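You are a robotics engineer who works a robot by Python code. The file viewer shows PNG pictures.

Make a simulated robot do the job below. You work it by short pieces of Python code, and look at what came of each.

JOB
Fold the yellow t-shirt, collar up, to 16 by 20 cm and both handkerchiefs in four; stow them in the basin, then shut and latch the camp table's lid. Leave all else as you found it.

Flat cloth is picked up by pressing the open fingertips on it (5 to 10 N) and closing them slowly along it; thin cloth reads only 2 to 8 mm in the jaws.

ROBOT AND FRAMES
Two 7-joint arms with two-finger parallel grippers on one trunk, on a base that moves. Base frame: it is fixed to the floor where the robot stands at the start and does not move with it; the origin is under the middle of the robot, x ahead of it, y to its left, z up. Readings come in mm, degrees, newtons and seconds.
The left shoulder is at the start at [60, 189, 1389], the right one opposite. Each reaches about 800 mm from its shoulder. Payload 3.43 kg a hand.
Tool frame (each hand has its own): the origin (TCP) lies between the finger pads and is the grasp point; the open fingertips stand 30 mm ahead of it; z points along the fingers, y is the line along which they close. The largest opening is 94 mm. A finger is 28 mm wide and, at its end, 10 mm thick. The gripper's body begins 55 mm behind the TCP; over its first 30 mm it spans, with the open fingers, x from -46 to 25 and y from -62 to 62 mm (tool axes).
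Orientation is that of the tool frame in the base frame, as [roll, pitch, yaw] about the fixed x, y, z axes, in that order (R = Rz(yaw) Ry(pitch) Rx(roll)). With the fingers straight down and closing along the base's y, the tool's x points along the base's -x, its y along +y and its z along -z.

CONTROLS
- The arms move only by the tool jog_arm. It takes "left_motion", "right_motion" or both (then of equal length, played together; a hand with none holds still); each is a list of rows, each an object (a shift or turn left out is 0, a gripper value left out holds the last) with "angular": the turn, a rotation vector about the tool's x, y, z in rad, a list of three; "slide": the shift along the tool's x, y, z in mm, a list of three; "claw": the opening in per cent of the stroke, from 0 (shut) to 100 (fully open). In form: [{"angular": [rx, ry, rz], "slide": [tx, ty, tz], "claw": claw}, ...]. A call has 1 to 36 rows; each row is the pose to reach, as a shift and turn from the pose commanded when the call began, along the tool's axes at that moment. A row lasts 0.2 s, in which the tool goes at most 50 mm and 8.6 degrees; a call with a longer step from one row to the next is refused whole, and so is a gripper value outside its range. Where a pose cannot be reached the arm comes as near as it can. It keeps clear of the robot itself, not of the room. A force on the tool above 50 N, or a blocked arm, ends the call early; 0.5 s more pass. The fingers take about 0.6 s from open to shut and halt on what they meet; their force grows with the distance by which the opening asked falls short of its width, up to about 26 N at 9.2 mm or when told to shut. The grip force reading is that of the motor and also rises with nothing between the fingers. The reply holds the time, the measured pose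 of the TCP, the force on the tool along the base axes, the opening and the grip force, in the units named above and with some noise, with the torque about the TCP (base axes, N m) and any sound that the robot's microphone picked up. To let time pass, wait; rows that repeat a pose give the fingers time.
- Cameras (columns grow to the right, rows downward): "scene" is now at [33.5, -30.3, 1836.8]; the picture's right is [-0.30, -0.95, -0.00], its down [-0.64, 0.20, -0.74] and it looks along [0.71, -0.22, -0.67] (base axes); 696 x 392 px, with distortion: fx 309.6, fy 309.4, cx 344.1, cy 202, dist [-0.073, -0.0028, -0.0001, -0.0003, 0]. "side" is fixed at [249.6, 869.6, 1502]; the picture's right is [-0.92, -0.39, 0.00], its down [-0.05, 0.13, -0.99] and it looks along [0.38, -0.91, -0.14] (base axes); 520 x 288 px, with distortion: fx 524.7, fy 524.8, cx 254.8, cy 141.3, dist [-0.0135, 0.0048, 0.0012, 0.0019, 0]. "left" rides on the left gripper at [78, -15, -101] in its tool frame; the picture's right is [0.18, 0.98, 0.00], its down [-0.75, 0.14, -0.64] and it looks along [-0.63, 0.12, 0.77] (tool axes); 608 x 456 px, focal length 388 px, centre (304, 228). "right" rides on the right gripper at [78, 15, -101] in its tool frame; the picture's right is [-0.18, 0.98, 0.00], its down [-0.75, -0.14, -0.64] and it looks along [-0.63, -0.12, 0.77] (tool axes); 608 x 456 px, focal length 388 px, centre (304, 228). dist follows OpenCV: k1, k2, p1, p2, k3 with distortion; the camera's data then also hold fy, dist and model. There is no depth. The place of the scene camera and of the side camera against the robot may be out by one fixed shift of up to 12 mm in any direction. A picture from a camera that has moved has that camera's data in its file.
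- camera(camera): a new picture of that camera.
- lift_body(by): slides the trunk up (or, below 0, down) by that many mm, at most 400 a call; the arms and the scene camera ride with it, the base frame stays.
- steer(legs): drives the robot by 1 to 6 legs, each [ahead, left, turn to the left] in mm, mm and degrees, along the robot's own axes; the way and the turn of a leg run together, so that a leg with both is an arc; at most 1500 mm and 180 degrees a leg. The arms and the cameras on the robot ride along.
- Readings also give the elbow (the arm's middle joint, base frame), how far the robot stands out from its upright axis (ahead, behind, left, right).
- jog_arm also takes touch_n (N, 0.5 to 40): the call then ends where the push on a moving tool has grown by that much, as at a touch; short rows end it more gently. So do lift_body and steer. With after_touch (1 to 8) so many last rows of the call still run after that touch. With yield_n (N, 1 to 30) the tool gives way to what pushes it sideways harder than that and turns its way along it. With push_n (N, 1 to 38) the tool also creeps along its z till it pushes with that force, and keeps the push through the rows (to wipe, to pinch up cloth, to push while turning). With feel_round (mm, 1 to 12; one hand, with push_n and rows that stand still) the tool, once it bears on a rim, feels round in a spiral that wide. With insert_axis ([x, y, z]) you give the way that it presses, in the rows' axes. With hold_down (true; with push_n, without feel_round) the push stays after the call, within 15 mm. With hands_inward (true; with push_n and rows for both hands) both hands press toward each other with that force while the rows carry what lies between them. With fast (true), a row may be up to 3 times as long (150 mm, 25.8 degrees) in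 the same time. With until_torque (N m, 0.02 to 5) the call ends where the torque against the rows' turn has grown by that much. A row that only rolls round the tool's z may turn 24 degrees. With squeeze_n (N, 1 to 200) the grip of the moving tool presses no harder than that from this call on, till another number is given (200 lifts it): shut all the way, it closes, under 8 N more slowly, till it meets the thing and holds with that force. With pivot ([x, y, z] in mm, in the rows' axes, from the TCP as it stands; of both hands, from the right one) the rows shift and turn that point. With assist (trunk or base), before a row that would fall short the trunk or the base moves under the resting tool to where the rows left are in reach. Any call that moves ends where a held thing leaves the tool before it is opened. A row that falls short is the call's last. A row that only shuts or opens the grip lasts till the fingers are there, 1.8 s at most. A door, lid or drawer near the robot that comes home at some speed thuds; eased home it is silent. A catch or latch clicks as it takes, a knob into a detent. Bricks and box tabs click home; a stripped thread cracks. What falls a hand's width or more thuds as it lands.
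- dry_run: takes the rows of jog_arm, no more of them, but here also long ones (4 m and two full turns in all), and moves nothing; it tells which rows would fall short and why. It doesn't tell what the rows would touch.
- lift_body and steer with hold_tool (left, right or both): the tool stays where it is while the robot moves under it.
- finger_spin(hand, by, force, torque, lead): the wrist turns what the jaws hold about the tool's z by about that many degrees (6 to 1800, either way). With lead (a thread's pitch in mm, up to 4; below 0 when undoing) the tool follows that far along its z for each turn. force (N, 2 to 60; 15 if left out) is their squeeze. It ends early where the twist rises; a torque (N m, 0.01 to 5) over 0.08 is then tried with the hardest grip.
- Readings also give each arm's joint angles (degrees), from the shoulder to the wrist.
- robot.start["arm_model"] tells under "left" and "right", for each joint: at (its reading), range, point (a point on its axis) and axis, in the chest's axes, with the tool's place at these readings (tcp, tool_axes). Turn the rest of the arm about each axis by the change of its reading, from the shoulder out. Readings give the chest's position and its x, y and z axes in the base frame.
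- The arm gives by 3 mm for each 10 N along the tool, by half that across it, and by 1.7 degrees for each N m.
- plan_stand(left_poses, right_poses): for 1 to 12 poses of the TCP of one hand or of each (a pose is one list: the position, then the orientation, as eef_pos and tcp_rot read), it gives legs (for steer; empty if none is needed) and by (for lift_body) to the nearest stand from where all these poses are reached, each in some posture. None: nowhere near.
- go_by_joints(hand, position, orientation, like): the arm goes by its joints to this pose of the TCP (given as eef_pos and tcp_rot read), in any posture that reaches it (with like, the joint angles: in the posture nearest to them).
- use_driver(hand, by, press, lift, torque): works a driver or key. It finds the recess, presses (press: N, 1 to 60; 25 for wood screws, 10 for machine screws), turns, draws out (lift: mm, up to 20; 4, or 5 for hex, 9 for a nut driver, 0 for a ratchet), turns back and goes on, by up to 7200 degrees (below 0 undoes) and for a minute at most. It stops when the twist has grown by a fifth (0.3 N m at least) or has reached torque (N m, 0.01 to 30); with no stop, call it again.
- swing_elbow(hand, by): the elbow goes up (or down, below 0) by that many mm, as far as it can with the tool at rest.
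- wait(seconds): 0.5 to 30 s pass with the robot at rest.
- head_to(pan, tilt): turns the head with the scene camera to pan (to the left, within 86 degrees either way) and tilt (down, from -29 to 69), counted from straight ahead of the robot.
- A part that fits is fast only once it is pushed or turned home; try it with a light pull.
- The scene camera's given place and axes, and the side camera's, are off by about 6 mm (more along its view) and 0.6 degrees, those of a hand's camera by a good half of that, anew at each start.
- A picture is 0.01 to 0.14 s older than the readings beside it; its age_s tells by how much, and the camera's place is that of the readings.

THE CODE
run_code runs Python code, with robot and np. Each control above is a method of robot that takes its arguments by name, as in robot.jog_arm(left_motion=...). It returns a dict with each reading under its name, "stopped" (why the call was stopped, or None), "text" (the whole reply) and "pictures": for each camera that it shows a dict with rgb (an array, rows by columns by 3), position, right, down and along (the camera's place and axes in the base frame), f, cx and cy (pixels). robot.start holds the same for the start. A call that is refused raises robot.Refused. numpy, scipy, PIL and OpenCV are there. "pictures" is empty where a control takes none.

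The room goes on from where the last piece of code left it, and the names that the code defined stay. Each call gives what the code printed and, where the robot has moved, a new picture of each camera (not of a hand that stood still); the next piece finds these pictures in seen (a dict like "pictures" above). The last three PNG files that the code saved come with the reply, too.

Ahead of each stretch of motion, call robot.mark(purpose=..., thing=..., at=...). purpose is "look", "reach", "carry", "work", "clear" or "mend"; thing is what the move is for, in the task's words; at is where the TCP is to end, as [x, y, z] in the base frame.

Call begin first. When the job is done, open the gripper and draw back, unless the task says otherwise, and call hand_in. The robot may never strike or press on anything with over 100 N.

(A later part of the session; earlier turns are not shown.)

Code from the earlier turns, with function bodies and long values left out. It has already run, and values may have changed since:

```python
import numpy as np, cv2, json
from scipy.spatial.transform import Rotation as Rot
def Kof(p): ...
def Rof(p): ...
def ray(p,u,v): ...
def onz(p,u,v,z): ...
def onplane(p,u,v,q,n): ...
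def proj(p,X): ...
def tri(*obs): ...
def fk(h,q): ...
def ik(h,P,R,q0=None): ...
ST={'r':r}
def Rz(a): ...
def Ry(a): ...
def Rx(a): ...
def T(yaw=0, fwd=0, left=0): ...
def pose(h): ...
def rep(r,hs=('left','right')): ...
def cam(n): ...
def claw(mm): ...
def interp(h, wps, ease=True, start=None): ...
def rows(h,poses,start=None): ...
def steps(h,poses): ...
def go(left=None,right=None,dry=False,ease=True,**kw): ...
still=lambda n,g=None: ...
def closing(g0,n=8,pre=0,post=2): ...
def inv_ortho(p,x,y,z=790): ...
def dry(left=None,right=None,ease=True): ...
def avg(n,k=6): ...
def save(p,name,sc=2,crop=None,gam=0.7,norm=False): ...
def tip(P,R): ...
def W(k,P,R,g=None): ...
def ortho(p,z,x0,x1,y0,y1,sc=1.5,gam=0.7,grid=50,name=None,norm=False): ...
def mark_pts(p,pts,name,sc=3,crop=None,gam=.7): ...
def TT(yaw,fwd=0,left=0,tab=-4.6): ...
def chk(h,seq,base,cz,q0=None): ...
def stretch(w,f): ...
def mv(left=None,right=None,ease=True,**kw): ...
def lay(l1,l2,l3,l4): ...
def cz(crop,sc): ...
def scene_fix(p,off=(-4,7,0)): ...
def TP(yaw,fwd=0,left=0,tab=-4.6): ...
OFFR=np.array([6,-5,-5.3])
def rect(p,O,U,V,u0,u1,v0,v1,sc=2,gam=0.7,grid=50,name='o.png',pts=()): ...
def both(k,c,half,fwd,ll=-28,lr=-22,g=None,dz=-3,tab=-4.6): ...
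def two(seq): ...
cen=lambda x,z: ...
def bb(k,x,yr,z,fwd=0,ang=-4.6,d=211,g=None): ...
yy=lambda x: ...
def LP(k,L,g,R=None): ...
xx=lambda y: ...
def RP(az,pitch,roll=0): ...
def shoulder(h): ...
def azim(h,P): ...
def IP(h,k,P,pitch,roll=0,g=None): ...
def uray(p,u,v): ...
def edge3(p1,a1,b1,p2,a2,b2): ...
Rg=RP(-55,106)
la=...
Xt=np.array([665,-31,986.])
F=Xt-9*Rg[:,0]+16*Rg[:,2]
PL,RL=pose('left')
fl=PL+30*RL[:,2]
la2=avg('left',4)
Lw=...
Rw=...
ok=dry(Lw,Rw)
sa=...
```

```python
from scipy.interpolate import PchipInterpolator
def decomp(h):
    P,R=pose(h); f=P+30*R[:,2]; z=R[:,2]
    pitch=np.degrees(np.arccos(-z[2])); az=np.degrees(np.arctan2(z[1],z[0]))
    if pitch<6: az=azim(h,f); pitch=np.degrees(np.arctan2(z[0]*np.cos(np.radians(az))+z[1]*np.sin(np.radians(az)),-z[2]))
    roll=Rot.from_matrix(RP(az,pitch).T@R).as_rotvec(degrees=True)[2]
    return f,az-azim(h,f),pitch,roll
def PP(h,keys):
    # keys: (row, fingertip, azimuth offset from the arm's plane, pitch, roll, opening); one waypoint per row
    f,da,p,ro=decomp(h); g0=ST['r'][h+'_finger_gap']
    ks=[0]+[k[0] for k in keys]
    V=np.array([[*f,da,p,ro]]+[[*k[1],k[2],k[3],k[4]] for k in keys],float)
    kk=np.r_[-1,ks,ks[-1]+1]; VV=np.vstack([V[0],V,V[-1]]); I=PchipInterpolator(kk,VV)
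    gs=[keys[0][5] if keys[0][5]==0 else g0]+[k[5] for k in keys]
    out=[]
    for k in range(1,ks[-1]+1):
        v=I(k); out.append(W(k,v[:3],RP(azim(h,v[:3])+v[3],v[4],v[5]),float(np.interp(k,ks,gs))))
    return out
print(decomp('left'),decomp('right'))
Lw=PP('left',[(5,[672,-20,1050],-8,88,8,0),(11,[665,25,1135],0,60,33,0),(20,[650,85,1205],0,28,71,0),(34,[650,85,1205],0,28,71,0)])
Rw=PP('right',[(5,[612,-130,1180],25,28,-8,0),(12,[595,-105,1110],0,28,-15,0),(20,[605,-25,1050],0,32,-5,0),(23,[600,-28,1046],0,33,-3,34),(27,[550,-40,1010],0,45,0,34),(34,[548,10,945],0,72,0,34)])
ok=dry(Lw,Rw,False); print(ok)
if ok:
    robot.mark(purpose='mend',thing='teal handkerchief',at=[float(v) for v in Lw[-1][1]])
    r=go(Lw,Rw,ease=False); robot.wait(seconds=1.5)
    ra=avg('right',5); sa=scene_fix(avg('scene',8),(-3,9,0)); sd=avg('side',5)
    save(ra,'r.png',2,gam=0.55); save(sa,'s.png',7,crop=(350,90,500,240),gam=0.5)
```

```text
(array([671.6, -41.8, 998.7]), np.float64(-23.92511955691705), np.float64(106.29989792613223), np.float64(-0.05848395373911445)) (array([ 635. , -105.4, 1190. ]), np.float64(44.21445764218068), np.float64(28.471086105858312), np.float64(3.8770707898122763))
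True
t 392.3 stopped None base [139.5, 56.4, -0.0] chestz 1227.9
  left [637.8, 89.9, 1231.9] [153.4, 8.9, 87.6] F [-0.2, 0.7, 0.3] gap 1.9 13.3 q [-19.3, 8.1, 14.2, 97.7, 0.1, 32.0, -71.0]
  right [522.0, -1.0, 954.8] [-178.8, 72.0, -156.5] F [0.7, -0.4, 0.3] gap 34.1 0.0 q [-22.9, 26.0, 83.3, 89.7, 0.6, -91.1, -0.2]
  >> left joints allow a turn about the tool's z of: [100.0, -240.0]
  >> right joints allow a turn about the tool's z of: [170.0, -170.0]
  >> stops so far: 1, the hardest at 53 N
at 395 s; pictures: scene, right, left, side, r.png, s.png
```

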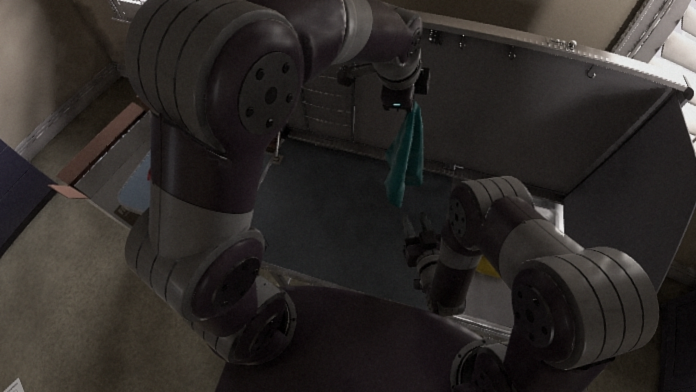

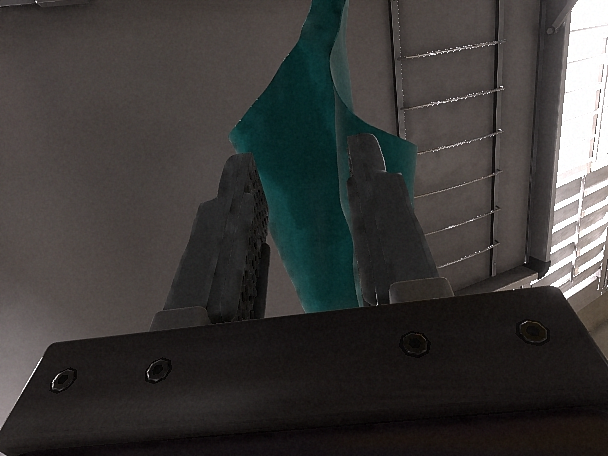

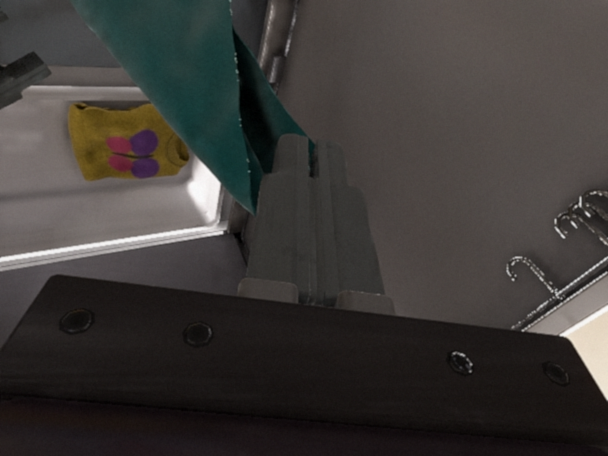

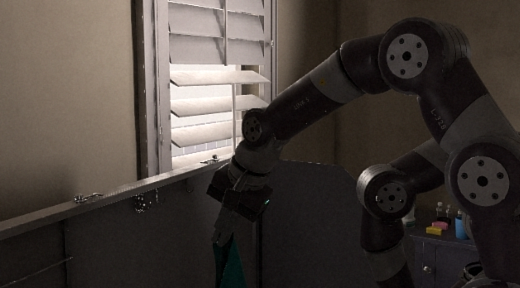

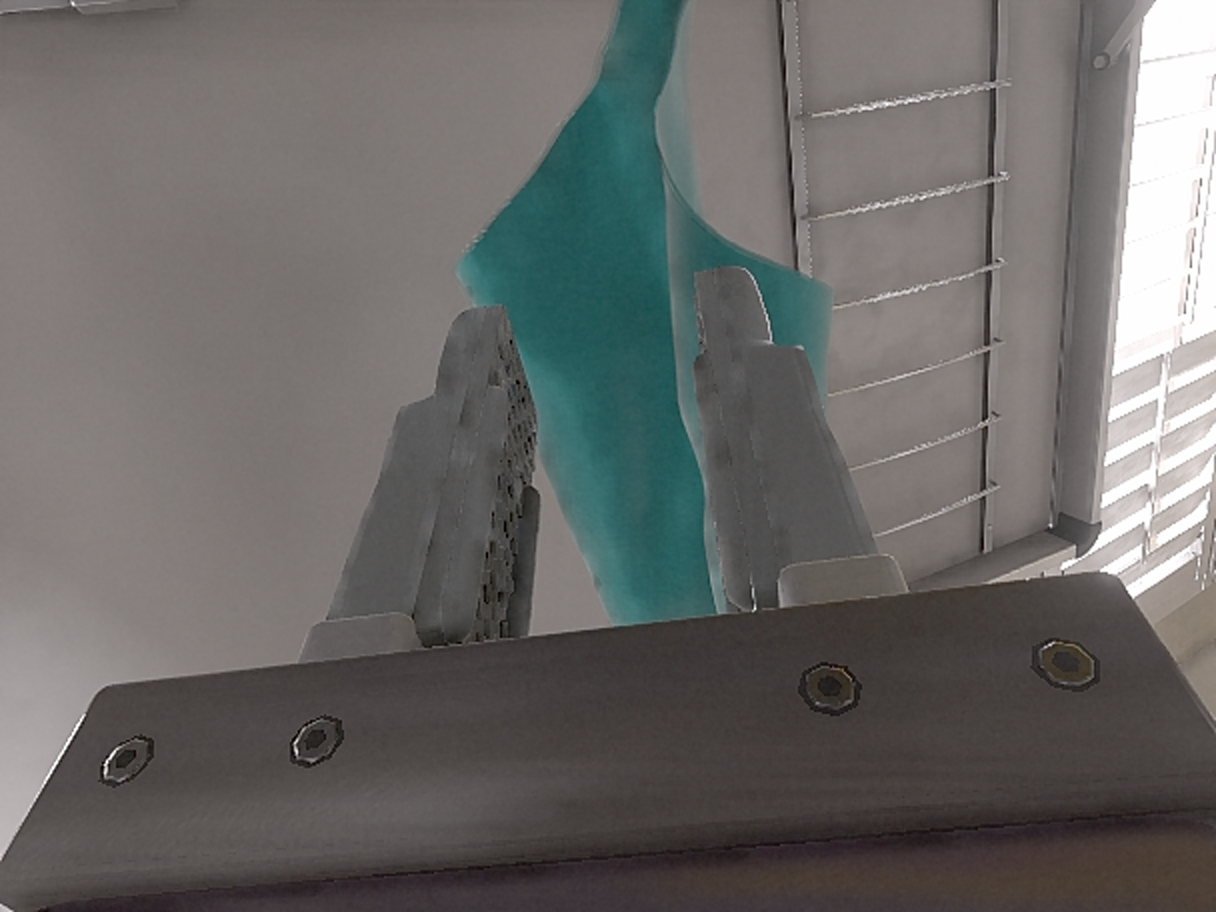

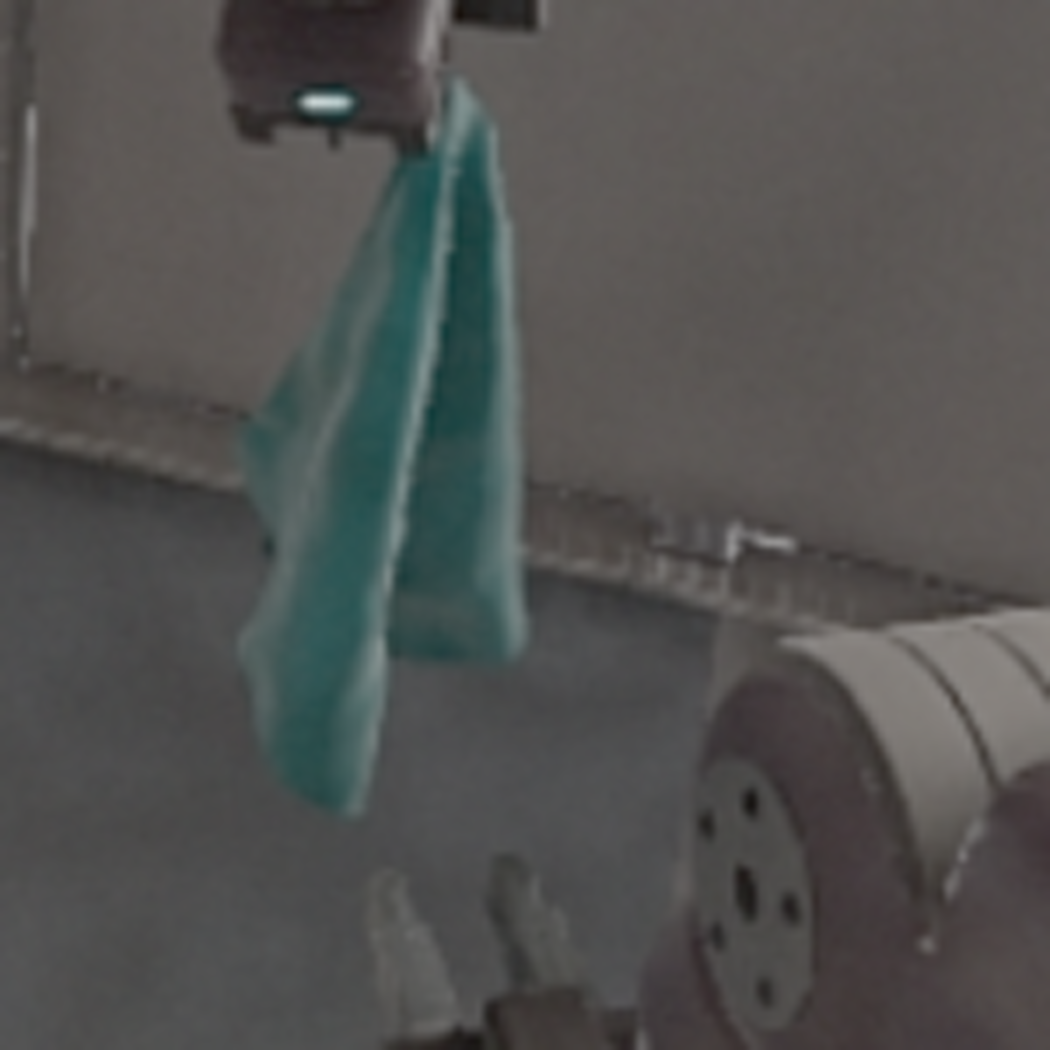

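```python
sr=scene_fix(avg('scene',8),(3,4,-5)); la=avg('left',5); sd=avg('side',8)
cs=cz((350,90),7)
for a,b in[((229.5,134),(520,660)),((416,145),(355,818)),((416,145),(243,650)),((416,145),(245,440)),((370,200),(355,818)),((341,200),(355,818))]:
    t=tri((ra,*a),(sr,*cs(*b))); print(a,b,np.round(t[0]),t[1],np.round(proj(la,t[0]-OFFR)))
o=np.array(sr['position']); d=uray(sr,*cs(355,818))
for z in(1000,980,960,940,920): X=o+d*(z-o[2])/d[2]; print(np.round(X),np.round(proj(ra,X)),np.round(proj(la,X-OFFR)))
save(la,'l.png',3.5,crop=(40,0,360,240),gam=0.5); save(sd,'d.png',10,crop=(195,205,275,288),gam=0.45); save(ra,'r.png',3.4,crop=(200,0,450,320),gam=0.5)
```

```text
(229.5, 134) (520, 660) [659.  -7. 940.] [5.6, 5.6] [[170.  52.]]
(416, 145) (355, 818) [557.  50. 953.] [13.8, 13.8] [[ 16. -21.]]
(416, 145) (243, 650) [615.  97. 965.] [5.9, 5.9] [[101. -88.]]
(416, 145) (245, 440) [685. 127. 986.] [20.8, 20.8] [[ 222. -119.]]
(370, 200) (355, 818) [556.  40. 969.] [0.2, 0.2] [[20.  6.]]
(341, 200) (355, 818) [560.  34. 966.] [5.8, 5.8] [[30. 13.]]
[ 538.   41. 1000.] [[400. 276.]] [[-16.  24.]]
[550.  40. 980.] [[380. 226.]] [[ 8. 12.]]
[562.  39. 960.] [[360. 179.]] [[30.  2.]]
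[573.  38. 940.] [[342. 133.]] [[48. -8.]]
[585.  37. 920.] [[323.  89.]] [[ 65. -16.]]
at 395 s; pictures: l.png, d.png, r.png
```

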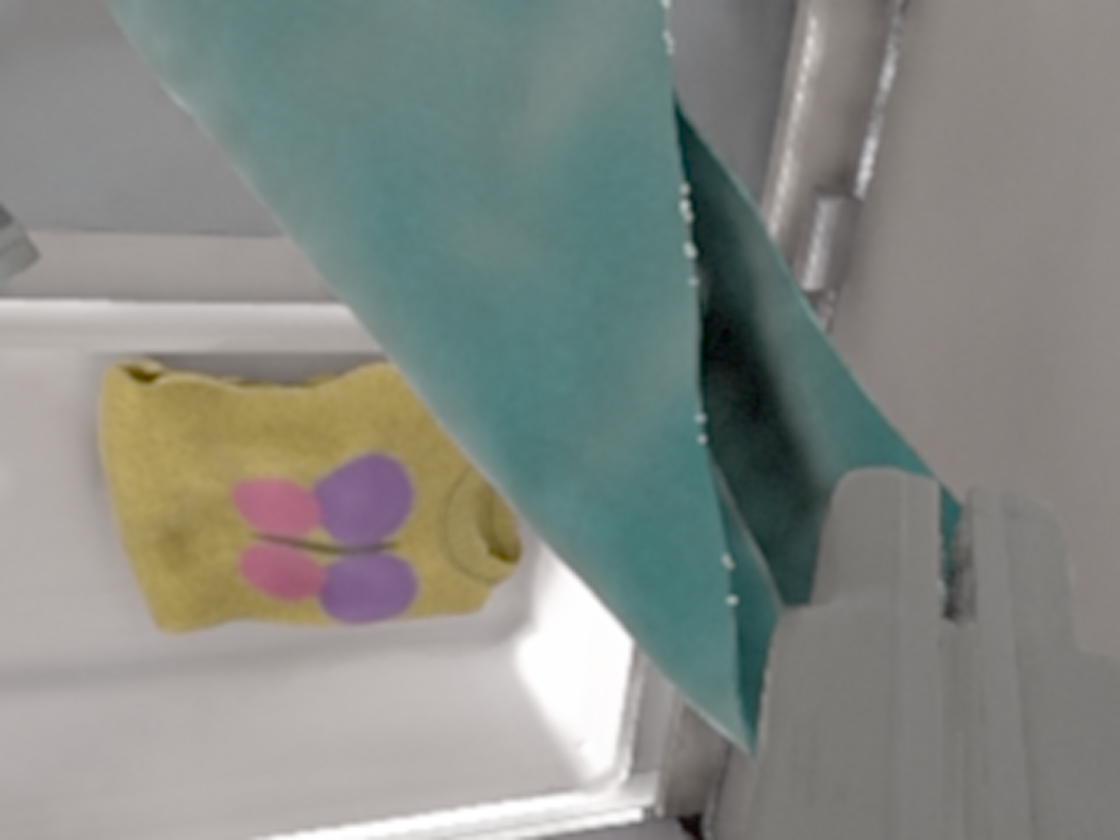

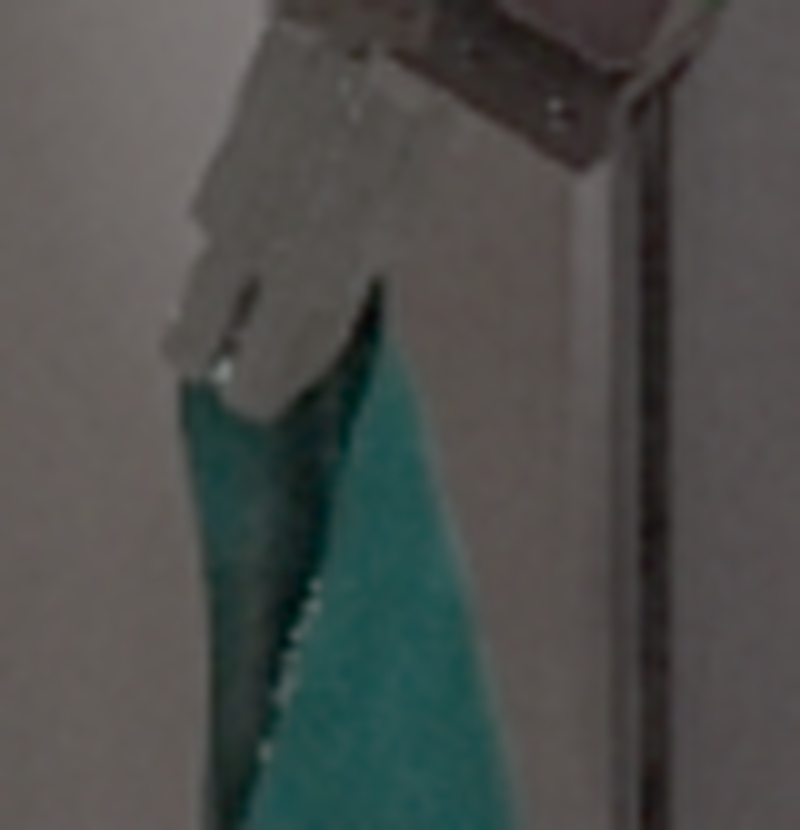

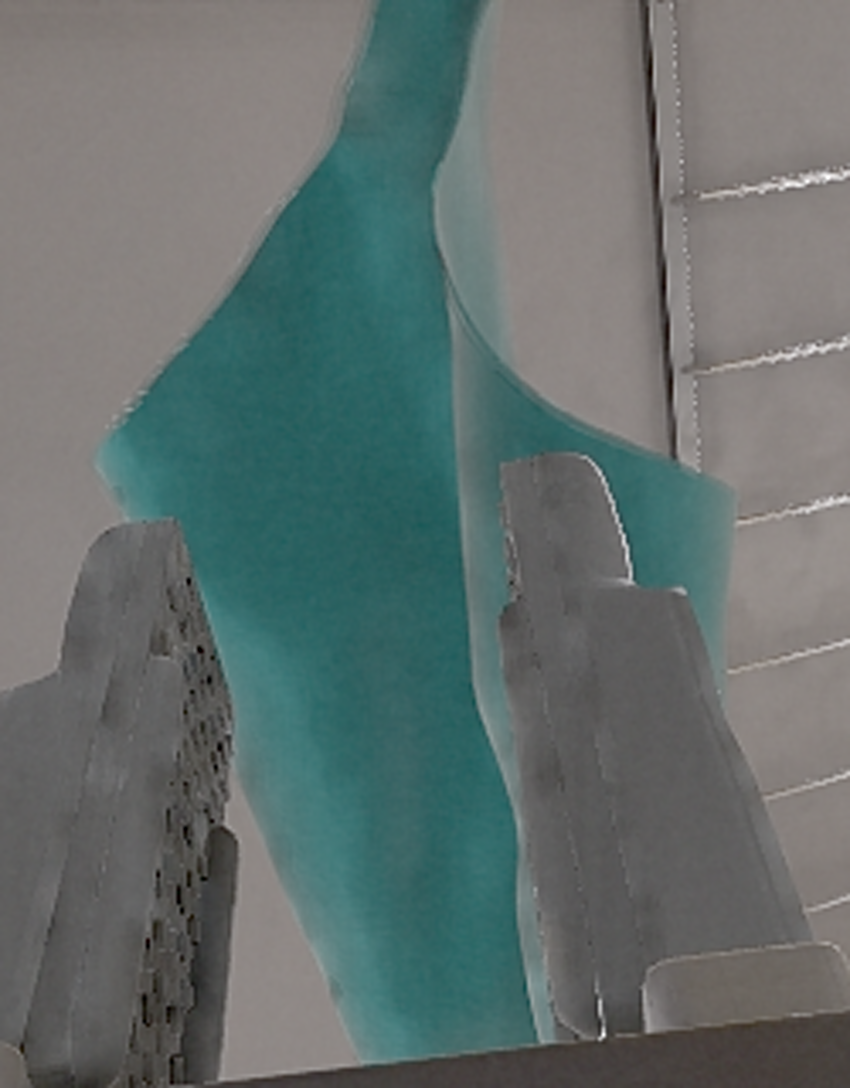

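```python
P1=np.array([659,-7,940.])
e_low=edge3(ra,(229.5,134),(262,100),sr,cs(520,660),cs(420,661)); e_up=edge3(ra,(229.5,134),(250,168),sr,cs(520,660),cs(523,540))
print(e_low,e_up)
print(tri((ra,300,42),(sr,*cs(395,661))),tri((ra,275,72),(sr,*cs(430,661))))
PL,RL=pose('left'); fl=PL+30*RL[:,2]+OFFR
Pp=fl+Rz(-45)@(P1-fl)+[20,10,0]; print(Pp)
```

```text
(array([ 0.1,  0.8, -0.5]), np.float64(0.89)) (array([1. , 0.1, 0.1]), np.float64(0.11))
(array([669.4,  44.3, 896.6]), [13.7, 13.7]) (array([667.1,  27.7, 910. ]), [9.4, 9.4])
[616.8  27.2 940. ]
at 395 s; pictures: none, as the robot has not moved
```

```python
Lw=PP('left',[(10,[693,108,1205],0,30,120,0)])
Pp=np.array([699,103,1200.])+Rz(-45)@(P1-fl); print(Pp)
Rg=RP(35,78)
Rw=[W(10,Pp-58*Rg[:,2]+[0,0,0],Rg,34)]
ok=dry(Lw,Rw,False); print(ok)
if ok:
    robot.mark(purpose='reach',thing='teal handkerchief',at=[float(v) for v in Pp])
    r=go(Lw,Rw,ease=False); robot.wait(seconds=1.5)
    ra=avg('right',5); sr=scene_fix(avg('scene',8),(3,4,-5))
    save(ra,'r.png',2,gam=0.55); save(sr,'s.png',7,crop=(350,90,500,240),gam=0.5)
    print(proj(ra,Pp),(proj(sr,Pp)-[350,90])*7)
```

```text
[638.7  40.  939.9]
True
t 397.6 stopped None base [139.5, 56.4, -0.0] chestz 1227.8
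  left [677.8, 111.6, 1231.3] [153.6, -14.5, 48.3] F [0.2, 0.5, 0.3] gap 1.9 13.4 q [-15.6, 12.9, 13.5, 92.3, -0.6, 31.3, -119.0]
  right [567.8, -9.9, 957.2] [-180.0, 78.1, -145.2] F [0.3, -0.3, -0.1] gap 34.1 0.1 q [-2.9, 32.2, 79.2, 79.7, -31.3, -87.6, -5.9]
  >> left joints allow a turn about the tool's z of: [50.0, -290.0]
  >> right joints allow a turn about the tool's z of: [180.0, -170.0]
  >> stops so far: 1, the hardest at 53 N
[[304.4 108.2]] [[374.2 671.7]]
at 400 s; pictures: scene, right, left, side, r.png, s.png
```

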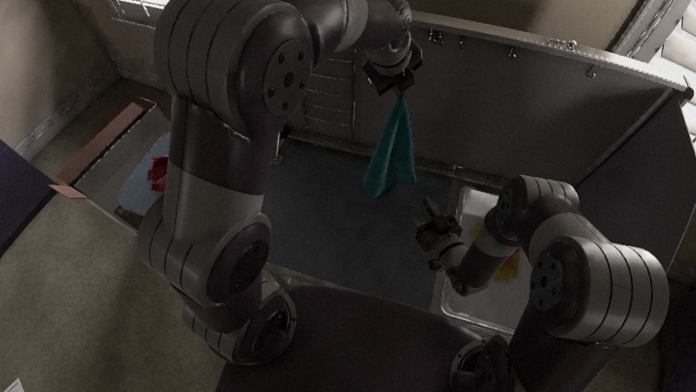

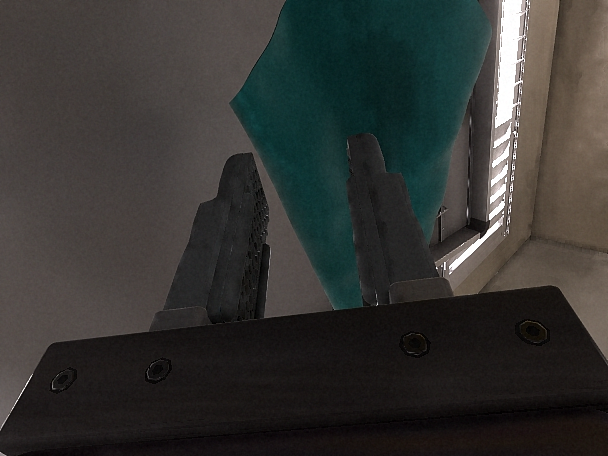

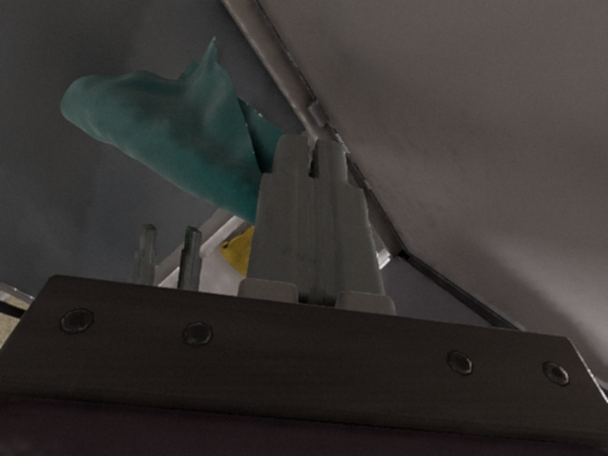

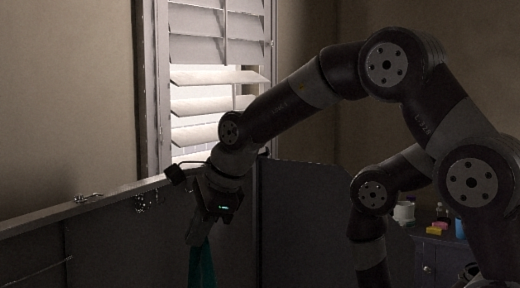

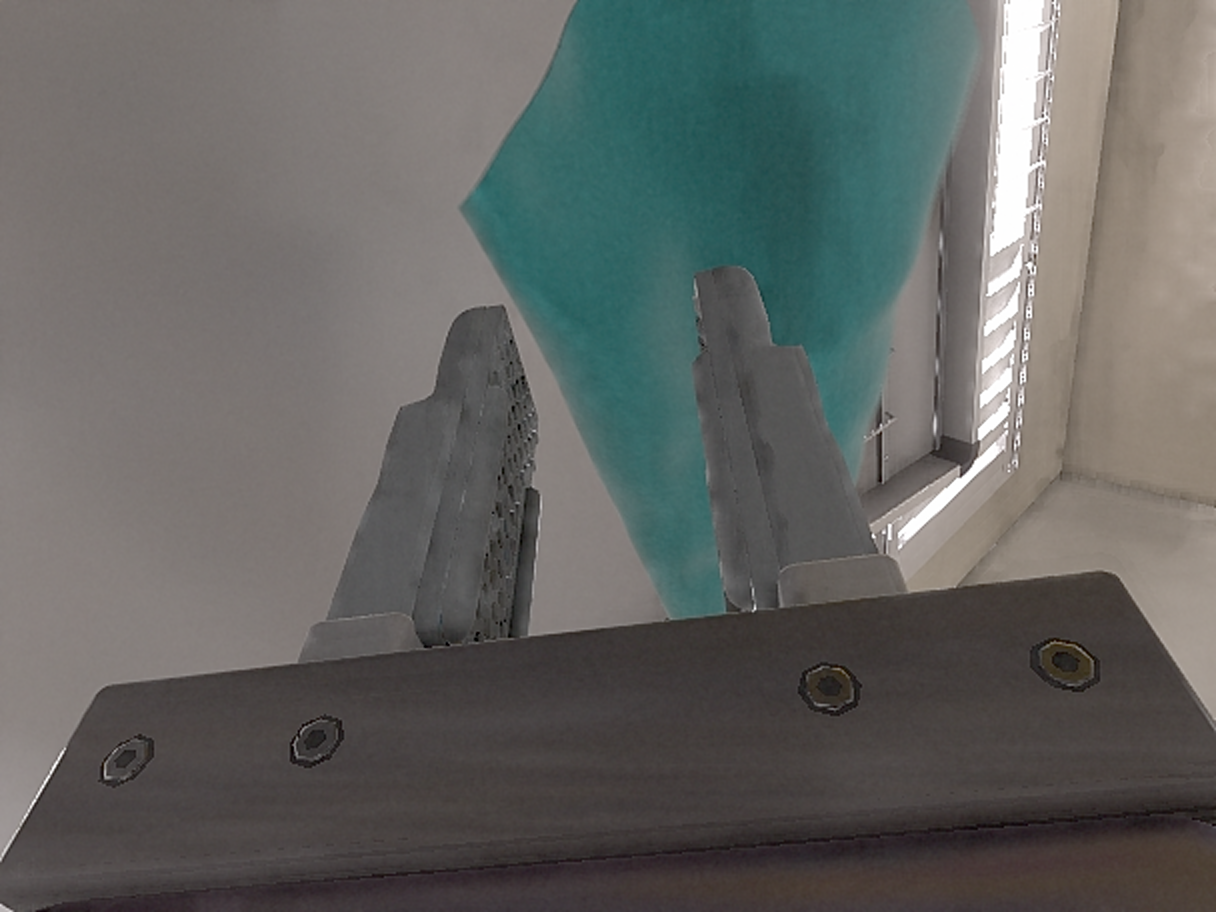

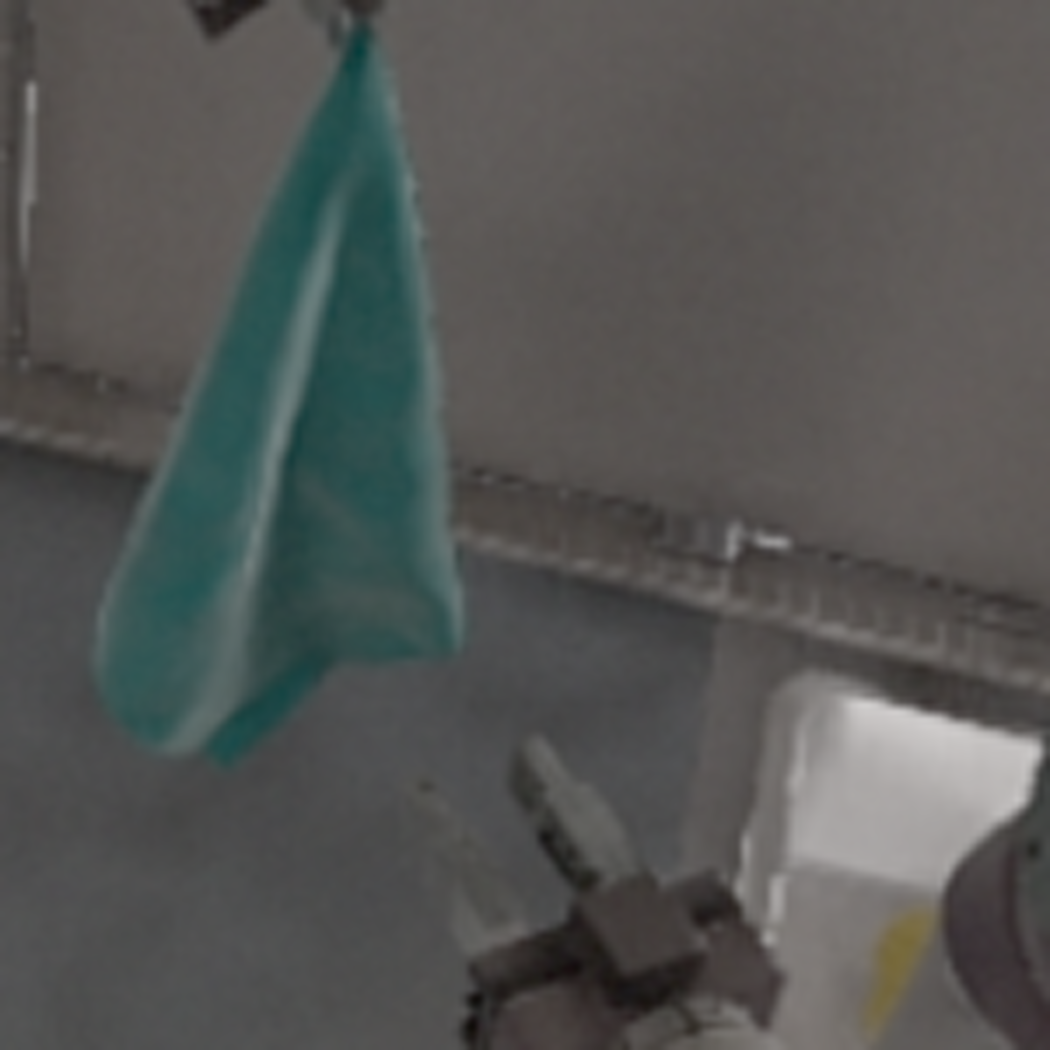

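```python
la=avg('left',5)
t=tri((ra,230,103),(sr,*cs(460,652))); print(t); P1=t[0]
PL,RL=pose('left'); fl=PL+30*RL[:,2]+OFFR; print(fl,np.linalg.norm(P1-fl),proj(la,P1-OFFR))
print(edge3(ra,(230,103),(262,50),sr,cs(460,652),cs(400,657)),tri((ra,272,35),(sr,*cs(380,660))))
print('bottom',tri((la,213,38),(sr,*cs(228,768))))
o=np.array(la['position'])+OFFR; d=uray(la,213,38)
for z in(1000,950,900,850): X=o+d*(z-o[2])/d[2]; print(np.round(X),round(np.linalg.norm(X-fl)),np.round(proj(ra,X)),np.round((proj(sr,X)-[350,90])*7))
save(la,'l.png',4,crop=(50,20,340,240),gam=0.5); save(ra,'r.png',5,crop=(200,0,400,200),gam=0.45)
```

```text
(array([663.2,  10.2, 931.5]), [0.8, 0.8])
[ 698.2  102.7 1200. ] 286.1521885243225 [[211.6 170.3]]
(array([ 0.1,  0.8, -0.6]), np.float64(0.95)) (array([666.9,  41.2, 906. ]), [3.6, 3.6])
bottom (array([792.7,  66.1, 624.2]), [30.7, 30.7])
[ 741.  116. 1000.] 205 [[327. 148.]] [[250. 334.]]
[751. 105. 950.] 255 [[300.  91.]] [[266. 404.]]
[760.  94. 900.] 306 [[269.  27.]] [[281. 467.]]
[770.  83. 850.] 358 [[234. -47.]] [[294. 524.]]
at 400 s; pictures: l.png, r.png
```

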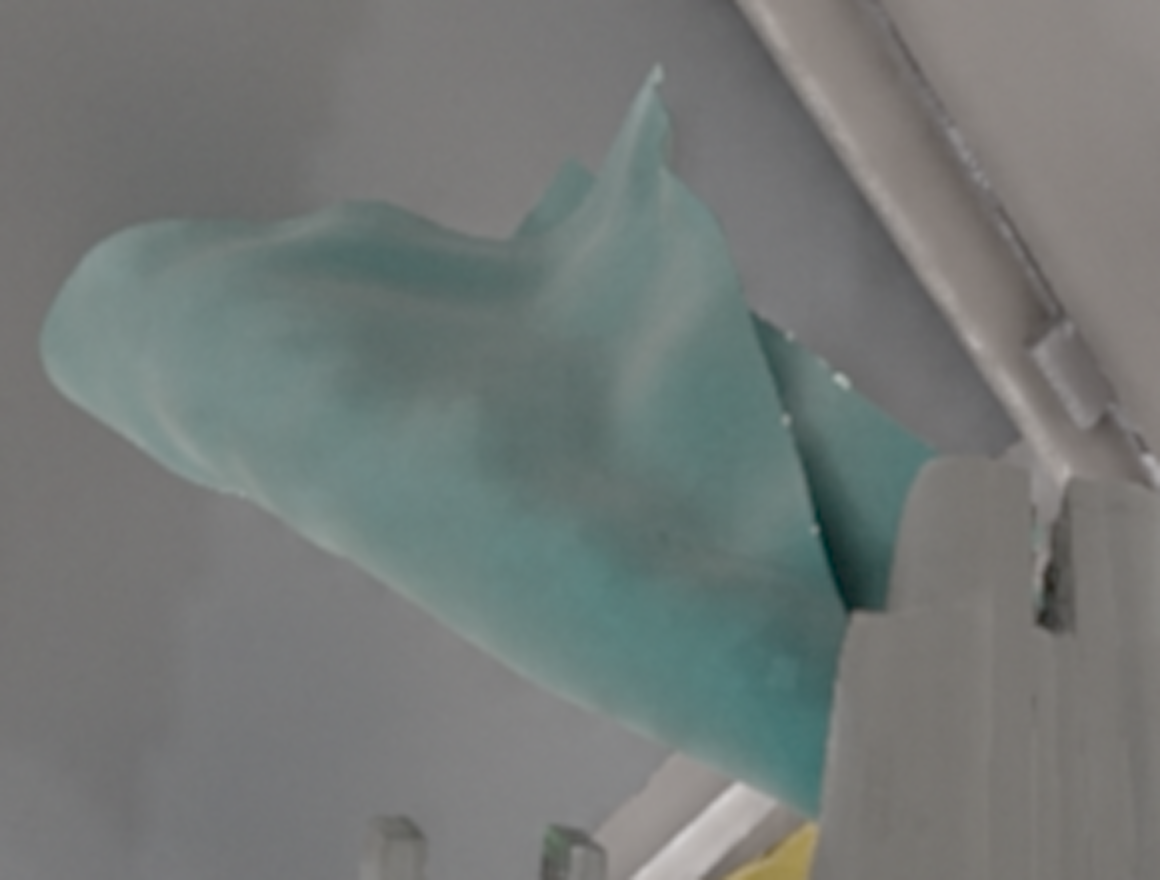

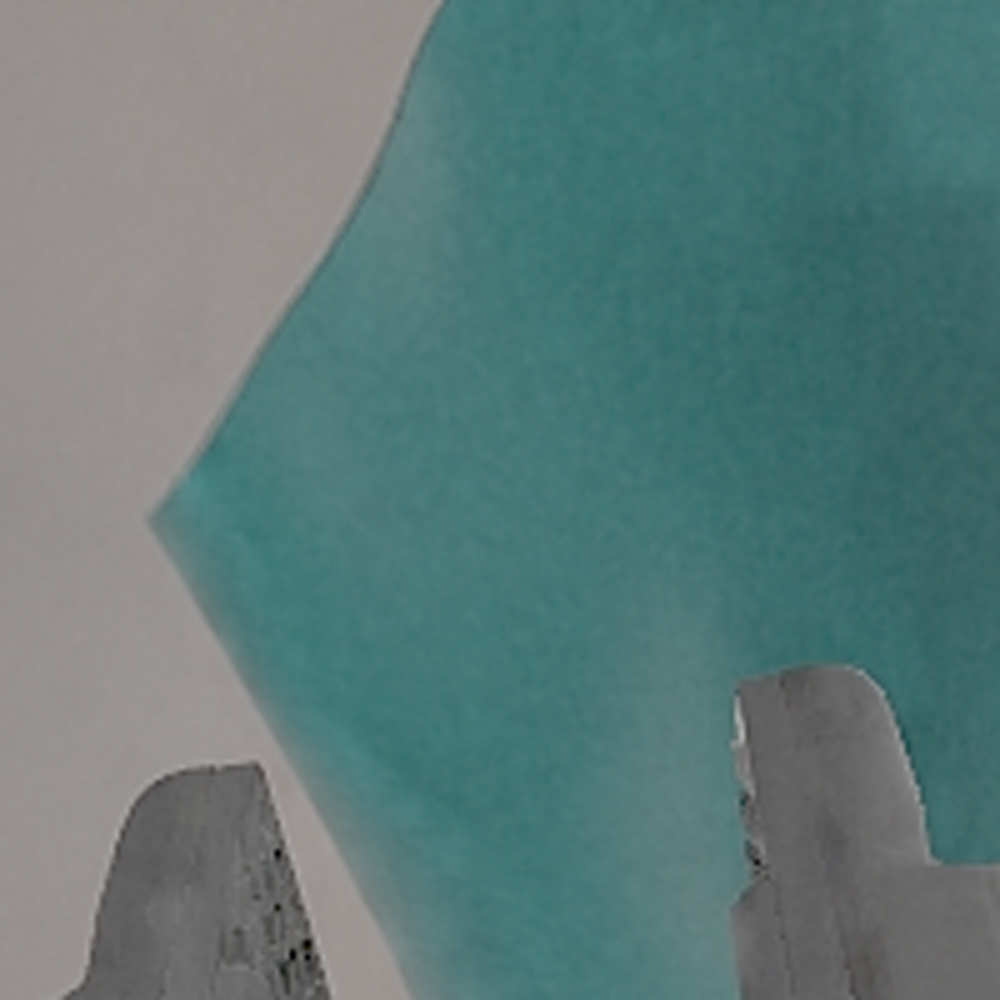

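```python
Lw=PP('left',[(14,[680,100,1205],0,22,20,0),(30,[680,100,1205],0,22,-85,0)])
ok=dry(Lw,None,False); print(ok)
if ok:
    robot.mark(purpose='mend',thing='teal handkerchief',at=[float(v) for v in Lw[-1][1]])
    r=go(Lw,None,ease=False); robot.wait(seconds=1.5)
    ra=avg('right',5); sr=scene_fix(avg('scene',8),(3,4,-5)); la=avg('left',4)
    save(ra,'r.png',2,gam=0.55); save(sr,'s.png',7,crop=(350,90,500,240),gam=0.5)
```

```text
left step too long (np.float64(1.3), np.float64(9.4))
left hand would fall short: row 24, 25, 26, 27, 28, 29, 30 (row 24: joint 7 at its end (1 is at the shoulder); short by 0.0 mm and 131.0 degrees; another posture of the arm reaches the last pose; with assist the robot looks for a place from which the rows are in reach)
False
at 400 s; pictures: scene, side
```

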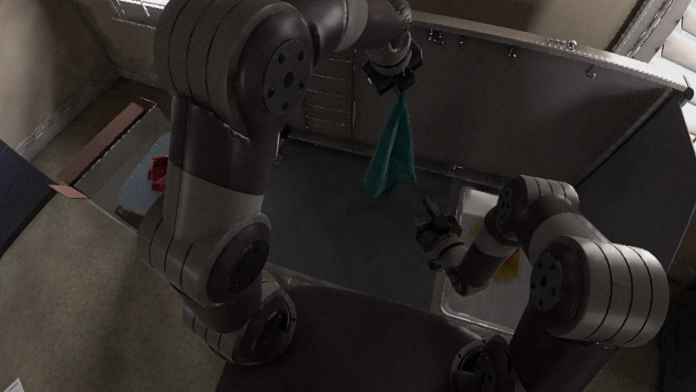

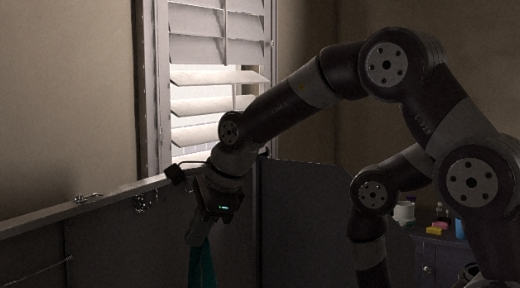

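```python
Lw=PP('left',[(4,[688,106,1205],0,28,98,0),(21,[682,100,1205],0,23,-32,0),(25,[680,100,1205],0,22,-52,0)])
ok=dry(Lw,None,False); print(ok)
if ok:
    robot.mark(purpose='mend',thing='teal handkerchief',at=[float(v) for v in Lw[-1][1]])
    r=go(Lw,None,ease=False); robot.wait(seconds=1.2)
    ra=avg('right',5); sr=scene_fix(avg('scene',8),(3,4,-5)); la=avg('left',4)
    save(ra,'r.png',2,gam=0.55); save(sr,'s.png',7,crop=(350,90,500,240),gam=0.5)
```

```text
True
t 405.6 stopped None base [139.5, 56.4, -0.0] chestz 1227.8
  left [669.3, 103.3, 1233.5] [-162.3, 13.5, -142.8] F [0.0, 0.4, 0.6] gap 1.9 12.9 q [-16.7, 16.3, 11.7, 86.4, -0.2, 43.4, 52.0]
  >> left joints allow a turn about the tool's z of: [220.0, -120.0]
  >> stops so far: 1, the hardest at 53 N
at 408 s; pictures: scene, left, side, r.png, s.png
```

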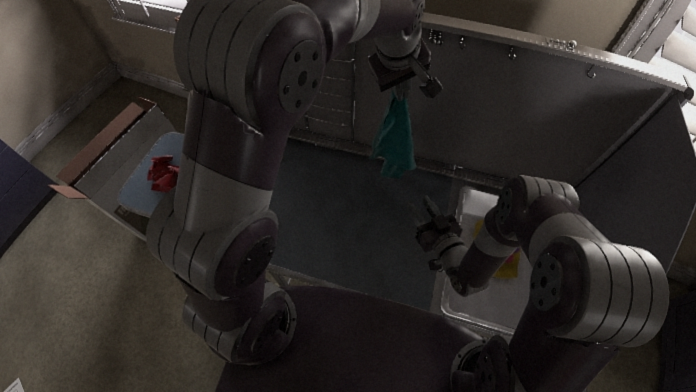

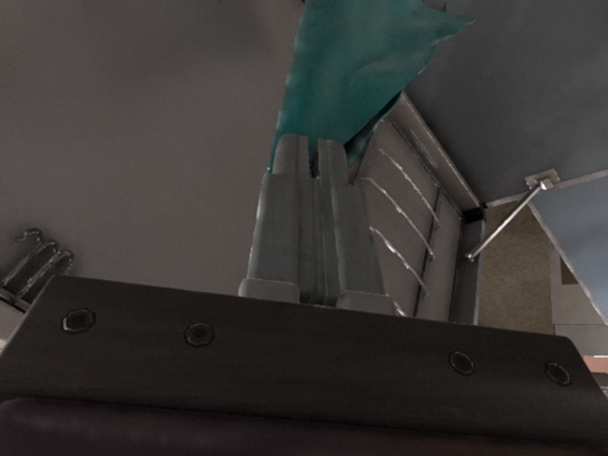

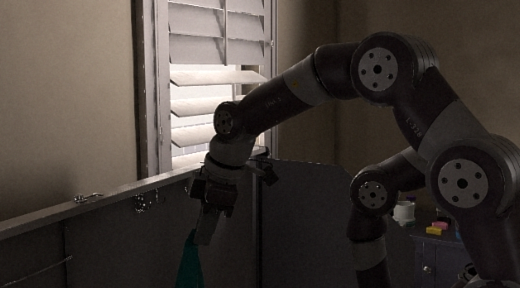

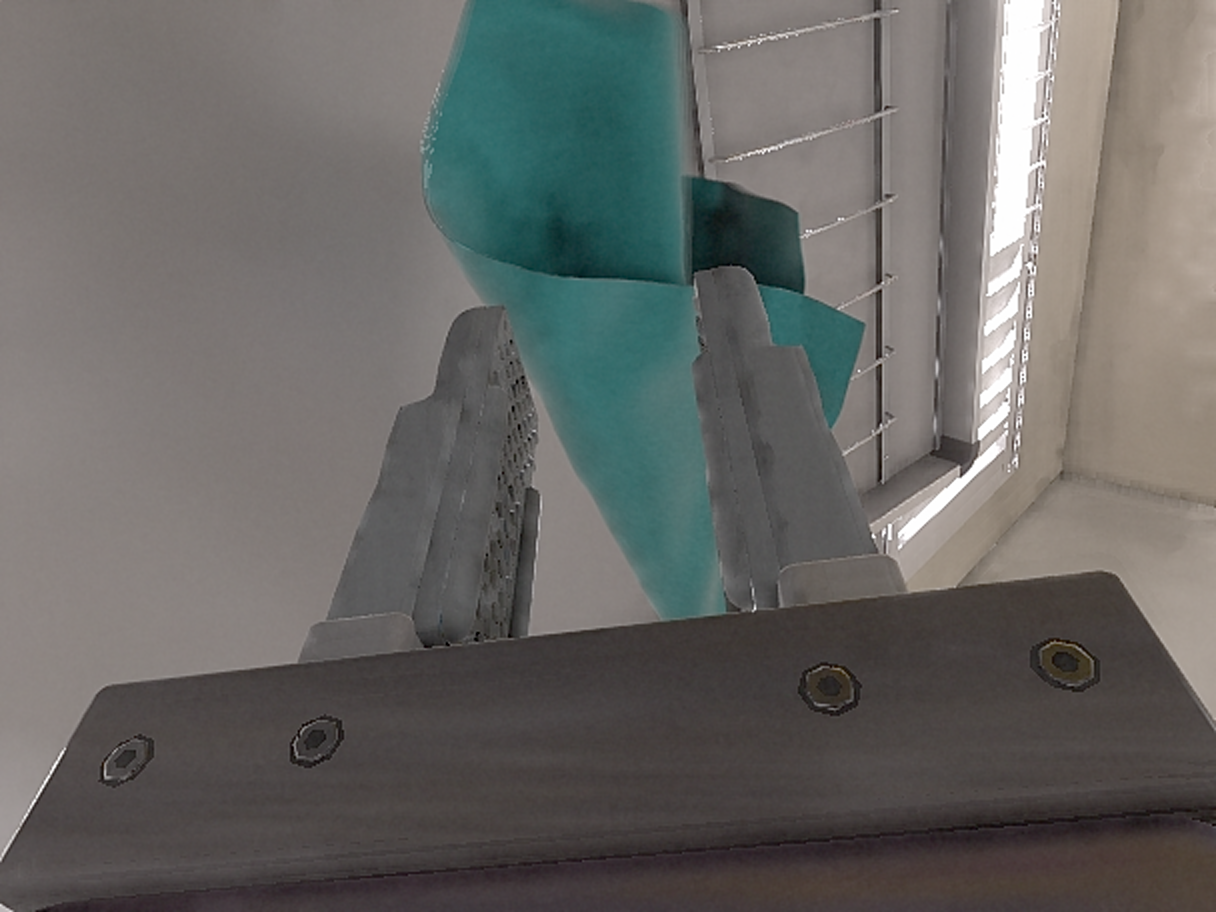

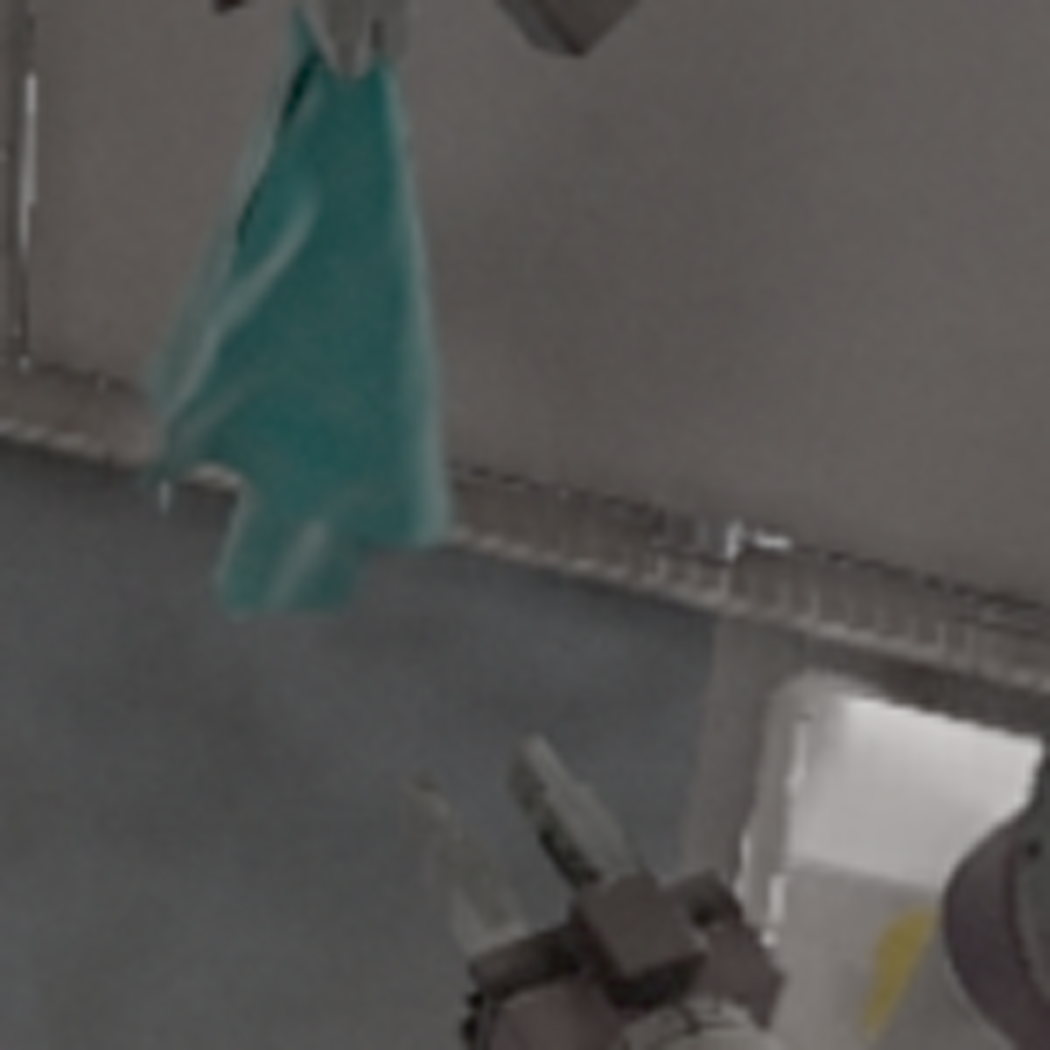

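```python
la_r=dict(la); la_r['position']=np.array(la['position'])+OFFR
t=tri((ra,432.5,162),(sr,*cs(145,487))); print(t, tri((ra,432.5,162),(la_r,474,20))); P1=t[0]
PL,RL=pose('left'); fl=PL+30*RL[:,2]+OFFR; print(fl,np.linalg.norm(P1-fl))
print(tri((ra,383,143),(sr,*cs(205,465))), tri((ra,345,141),(sr,*cs(240,478))))
print(edge3(ra,(432.5,162),(395,145),la_r,(474,20),(440,40)))
save(ra,'r.png',5,crop=(300,70,460,230),gam=0.5); save(la,'l.png',4,crop=(260,0,500,190),gam=0.5)
```

```text
(array([ 651. ,  141.6, 1006.5]), [2.3, 2.3]) (array([ 655.1,  145.6, 1007.5]), [2.4, 2.4])
[ 686.1   95.1 1200.4] 202.5088063426835
(array([680. , 123.2, 990.6]), [2.0, 2.0]) (array([689.9, 104.3, 981.2]), [4.7, 4.7])
(array([ 1. , -0. , -0.2]), np.float64(0.97))
at 408 s; pictures: r.png, l.png
```

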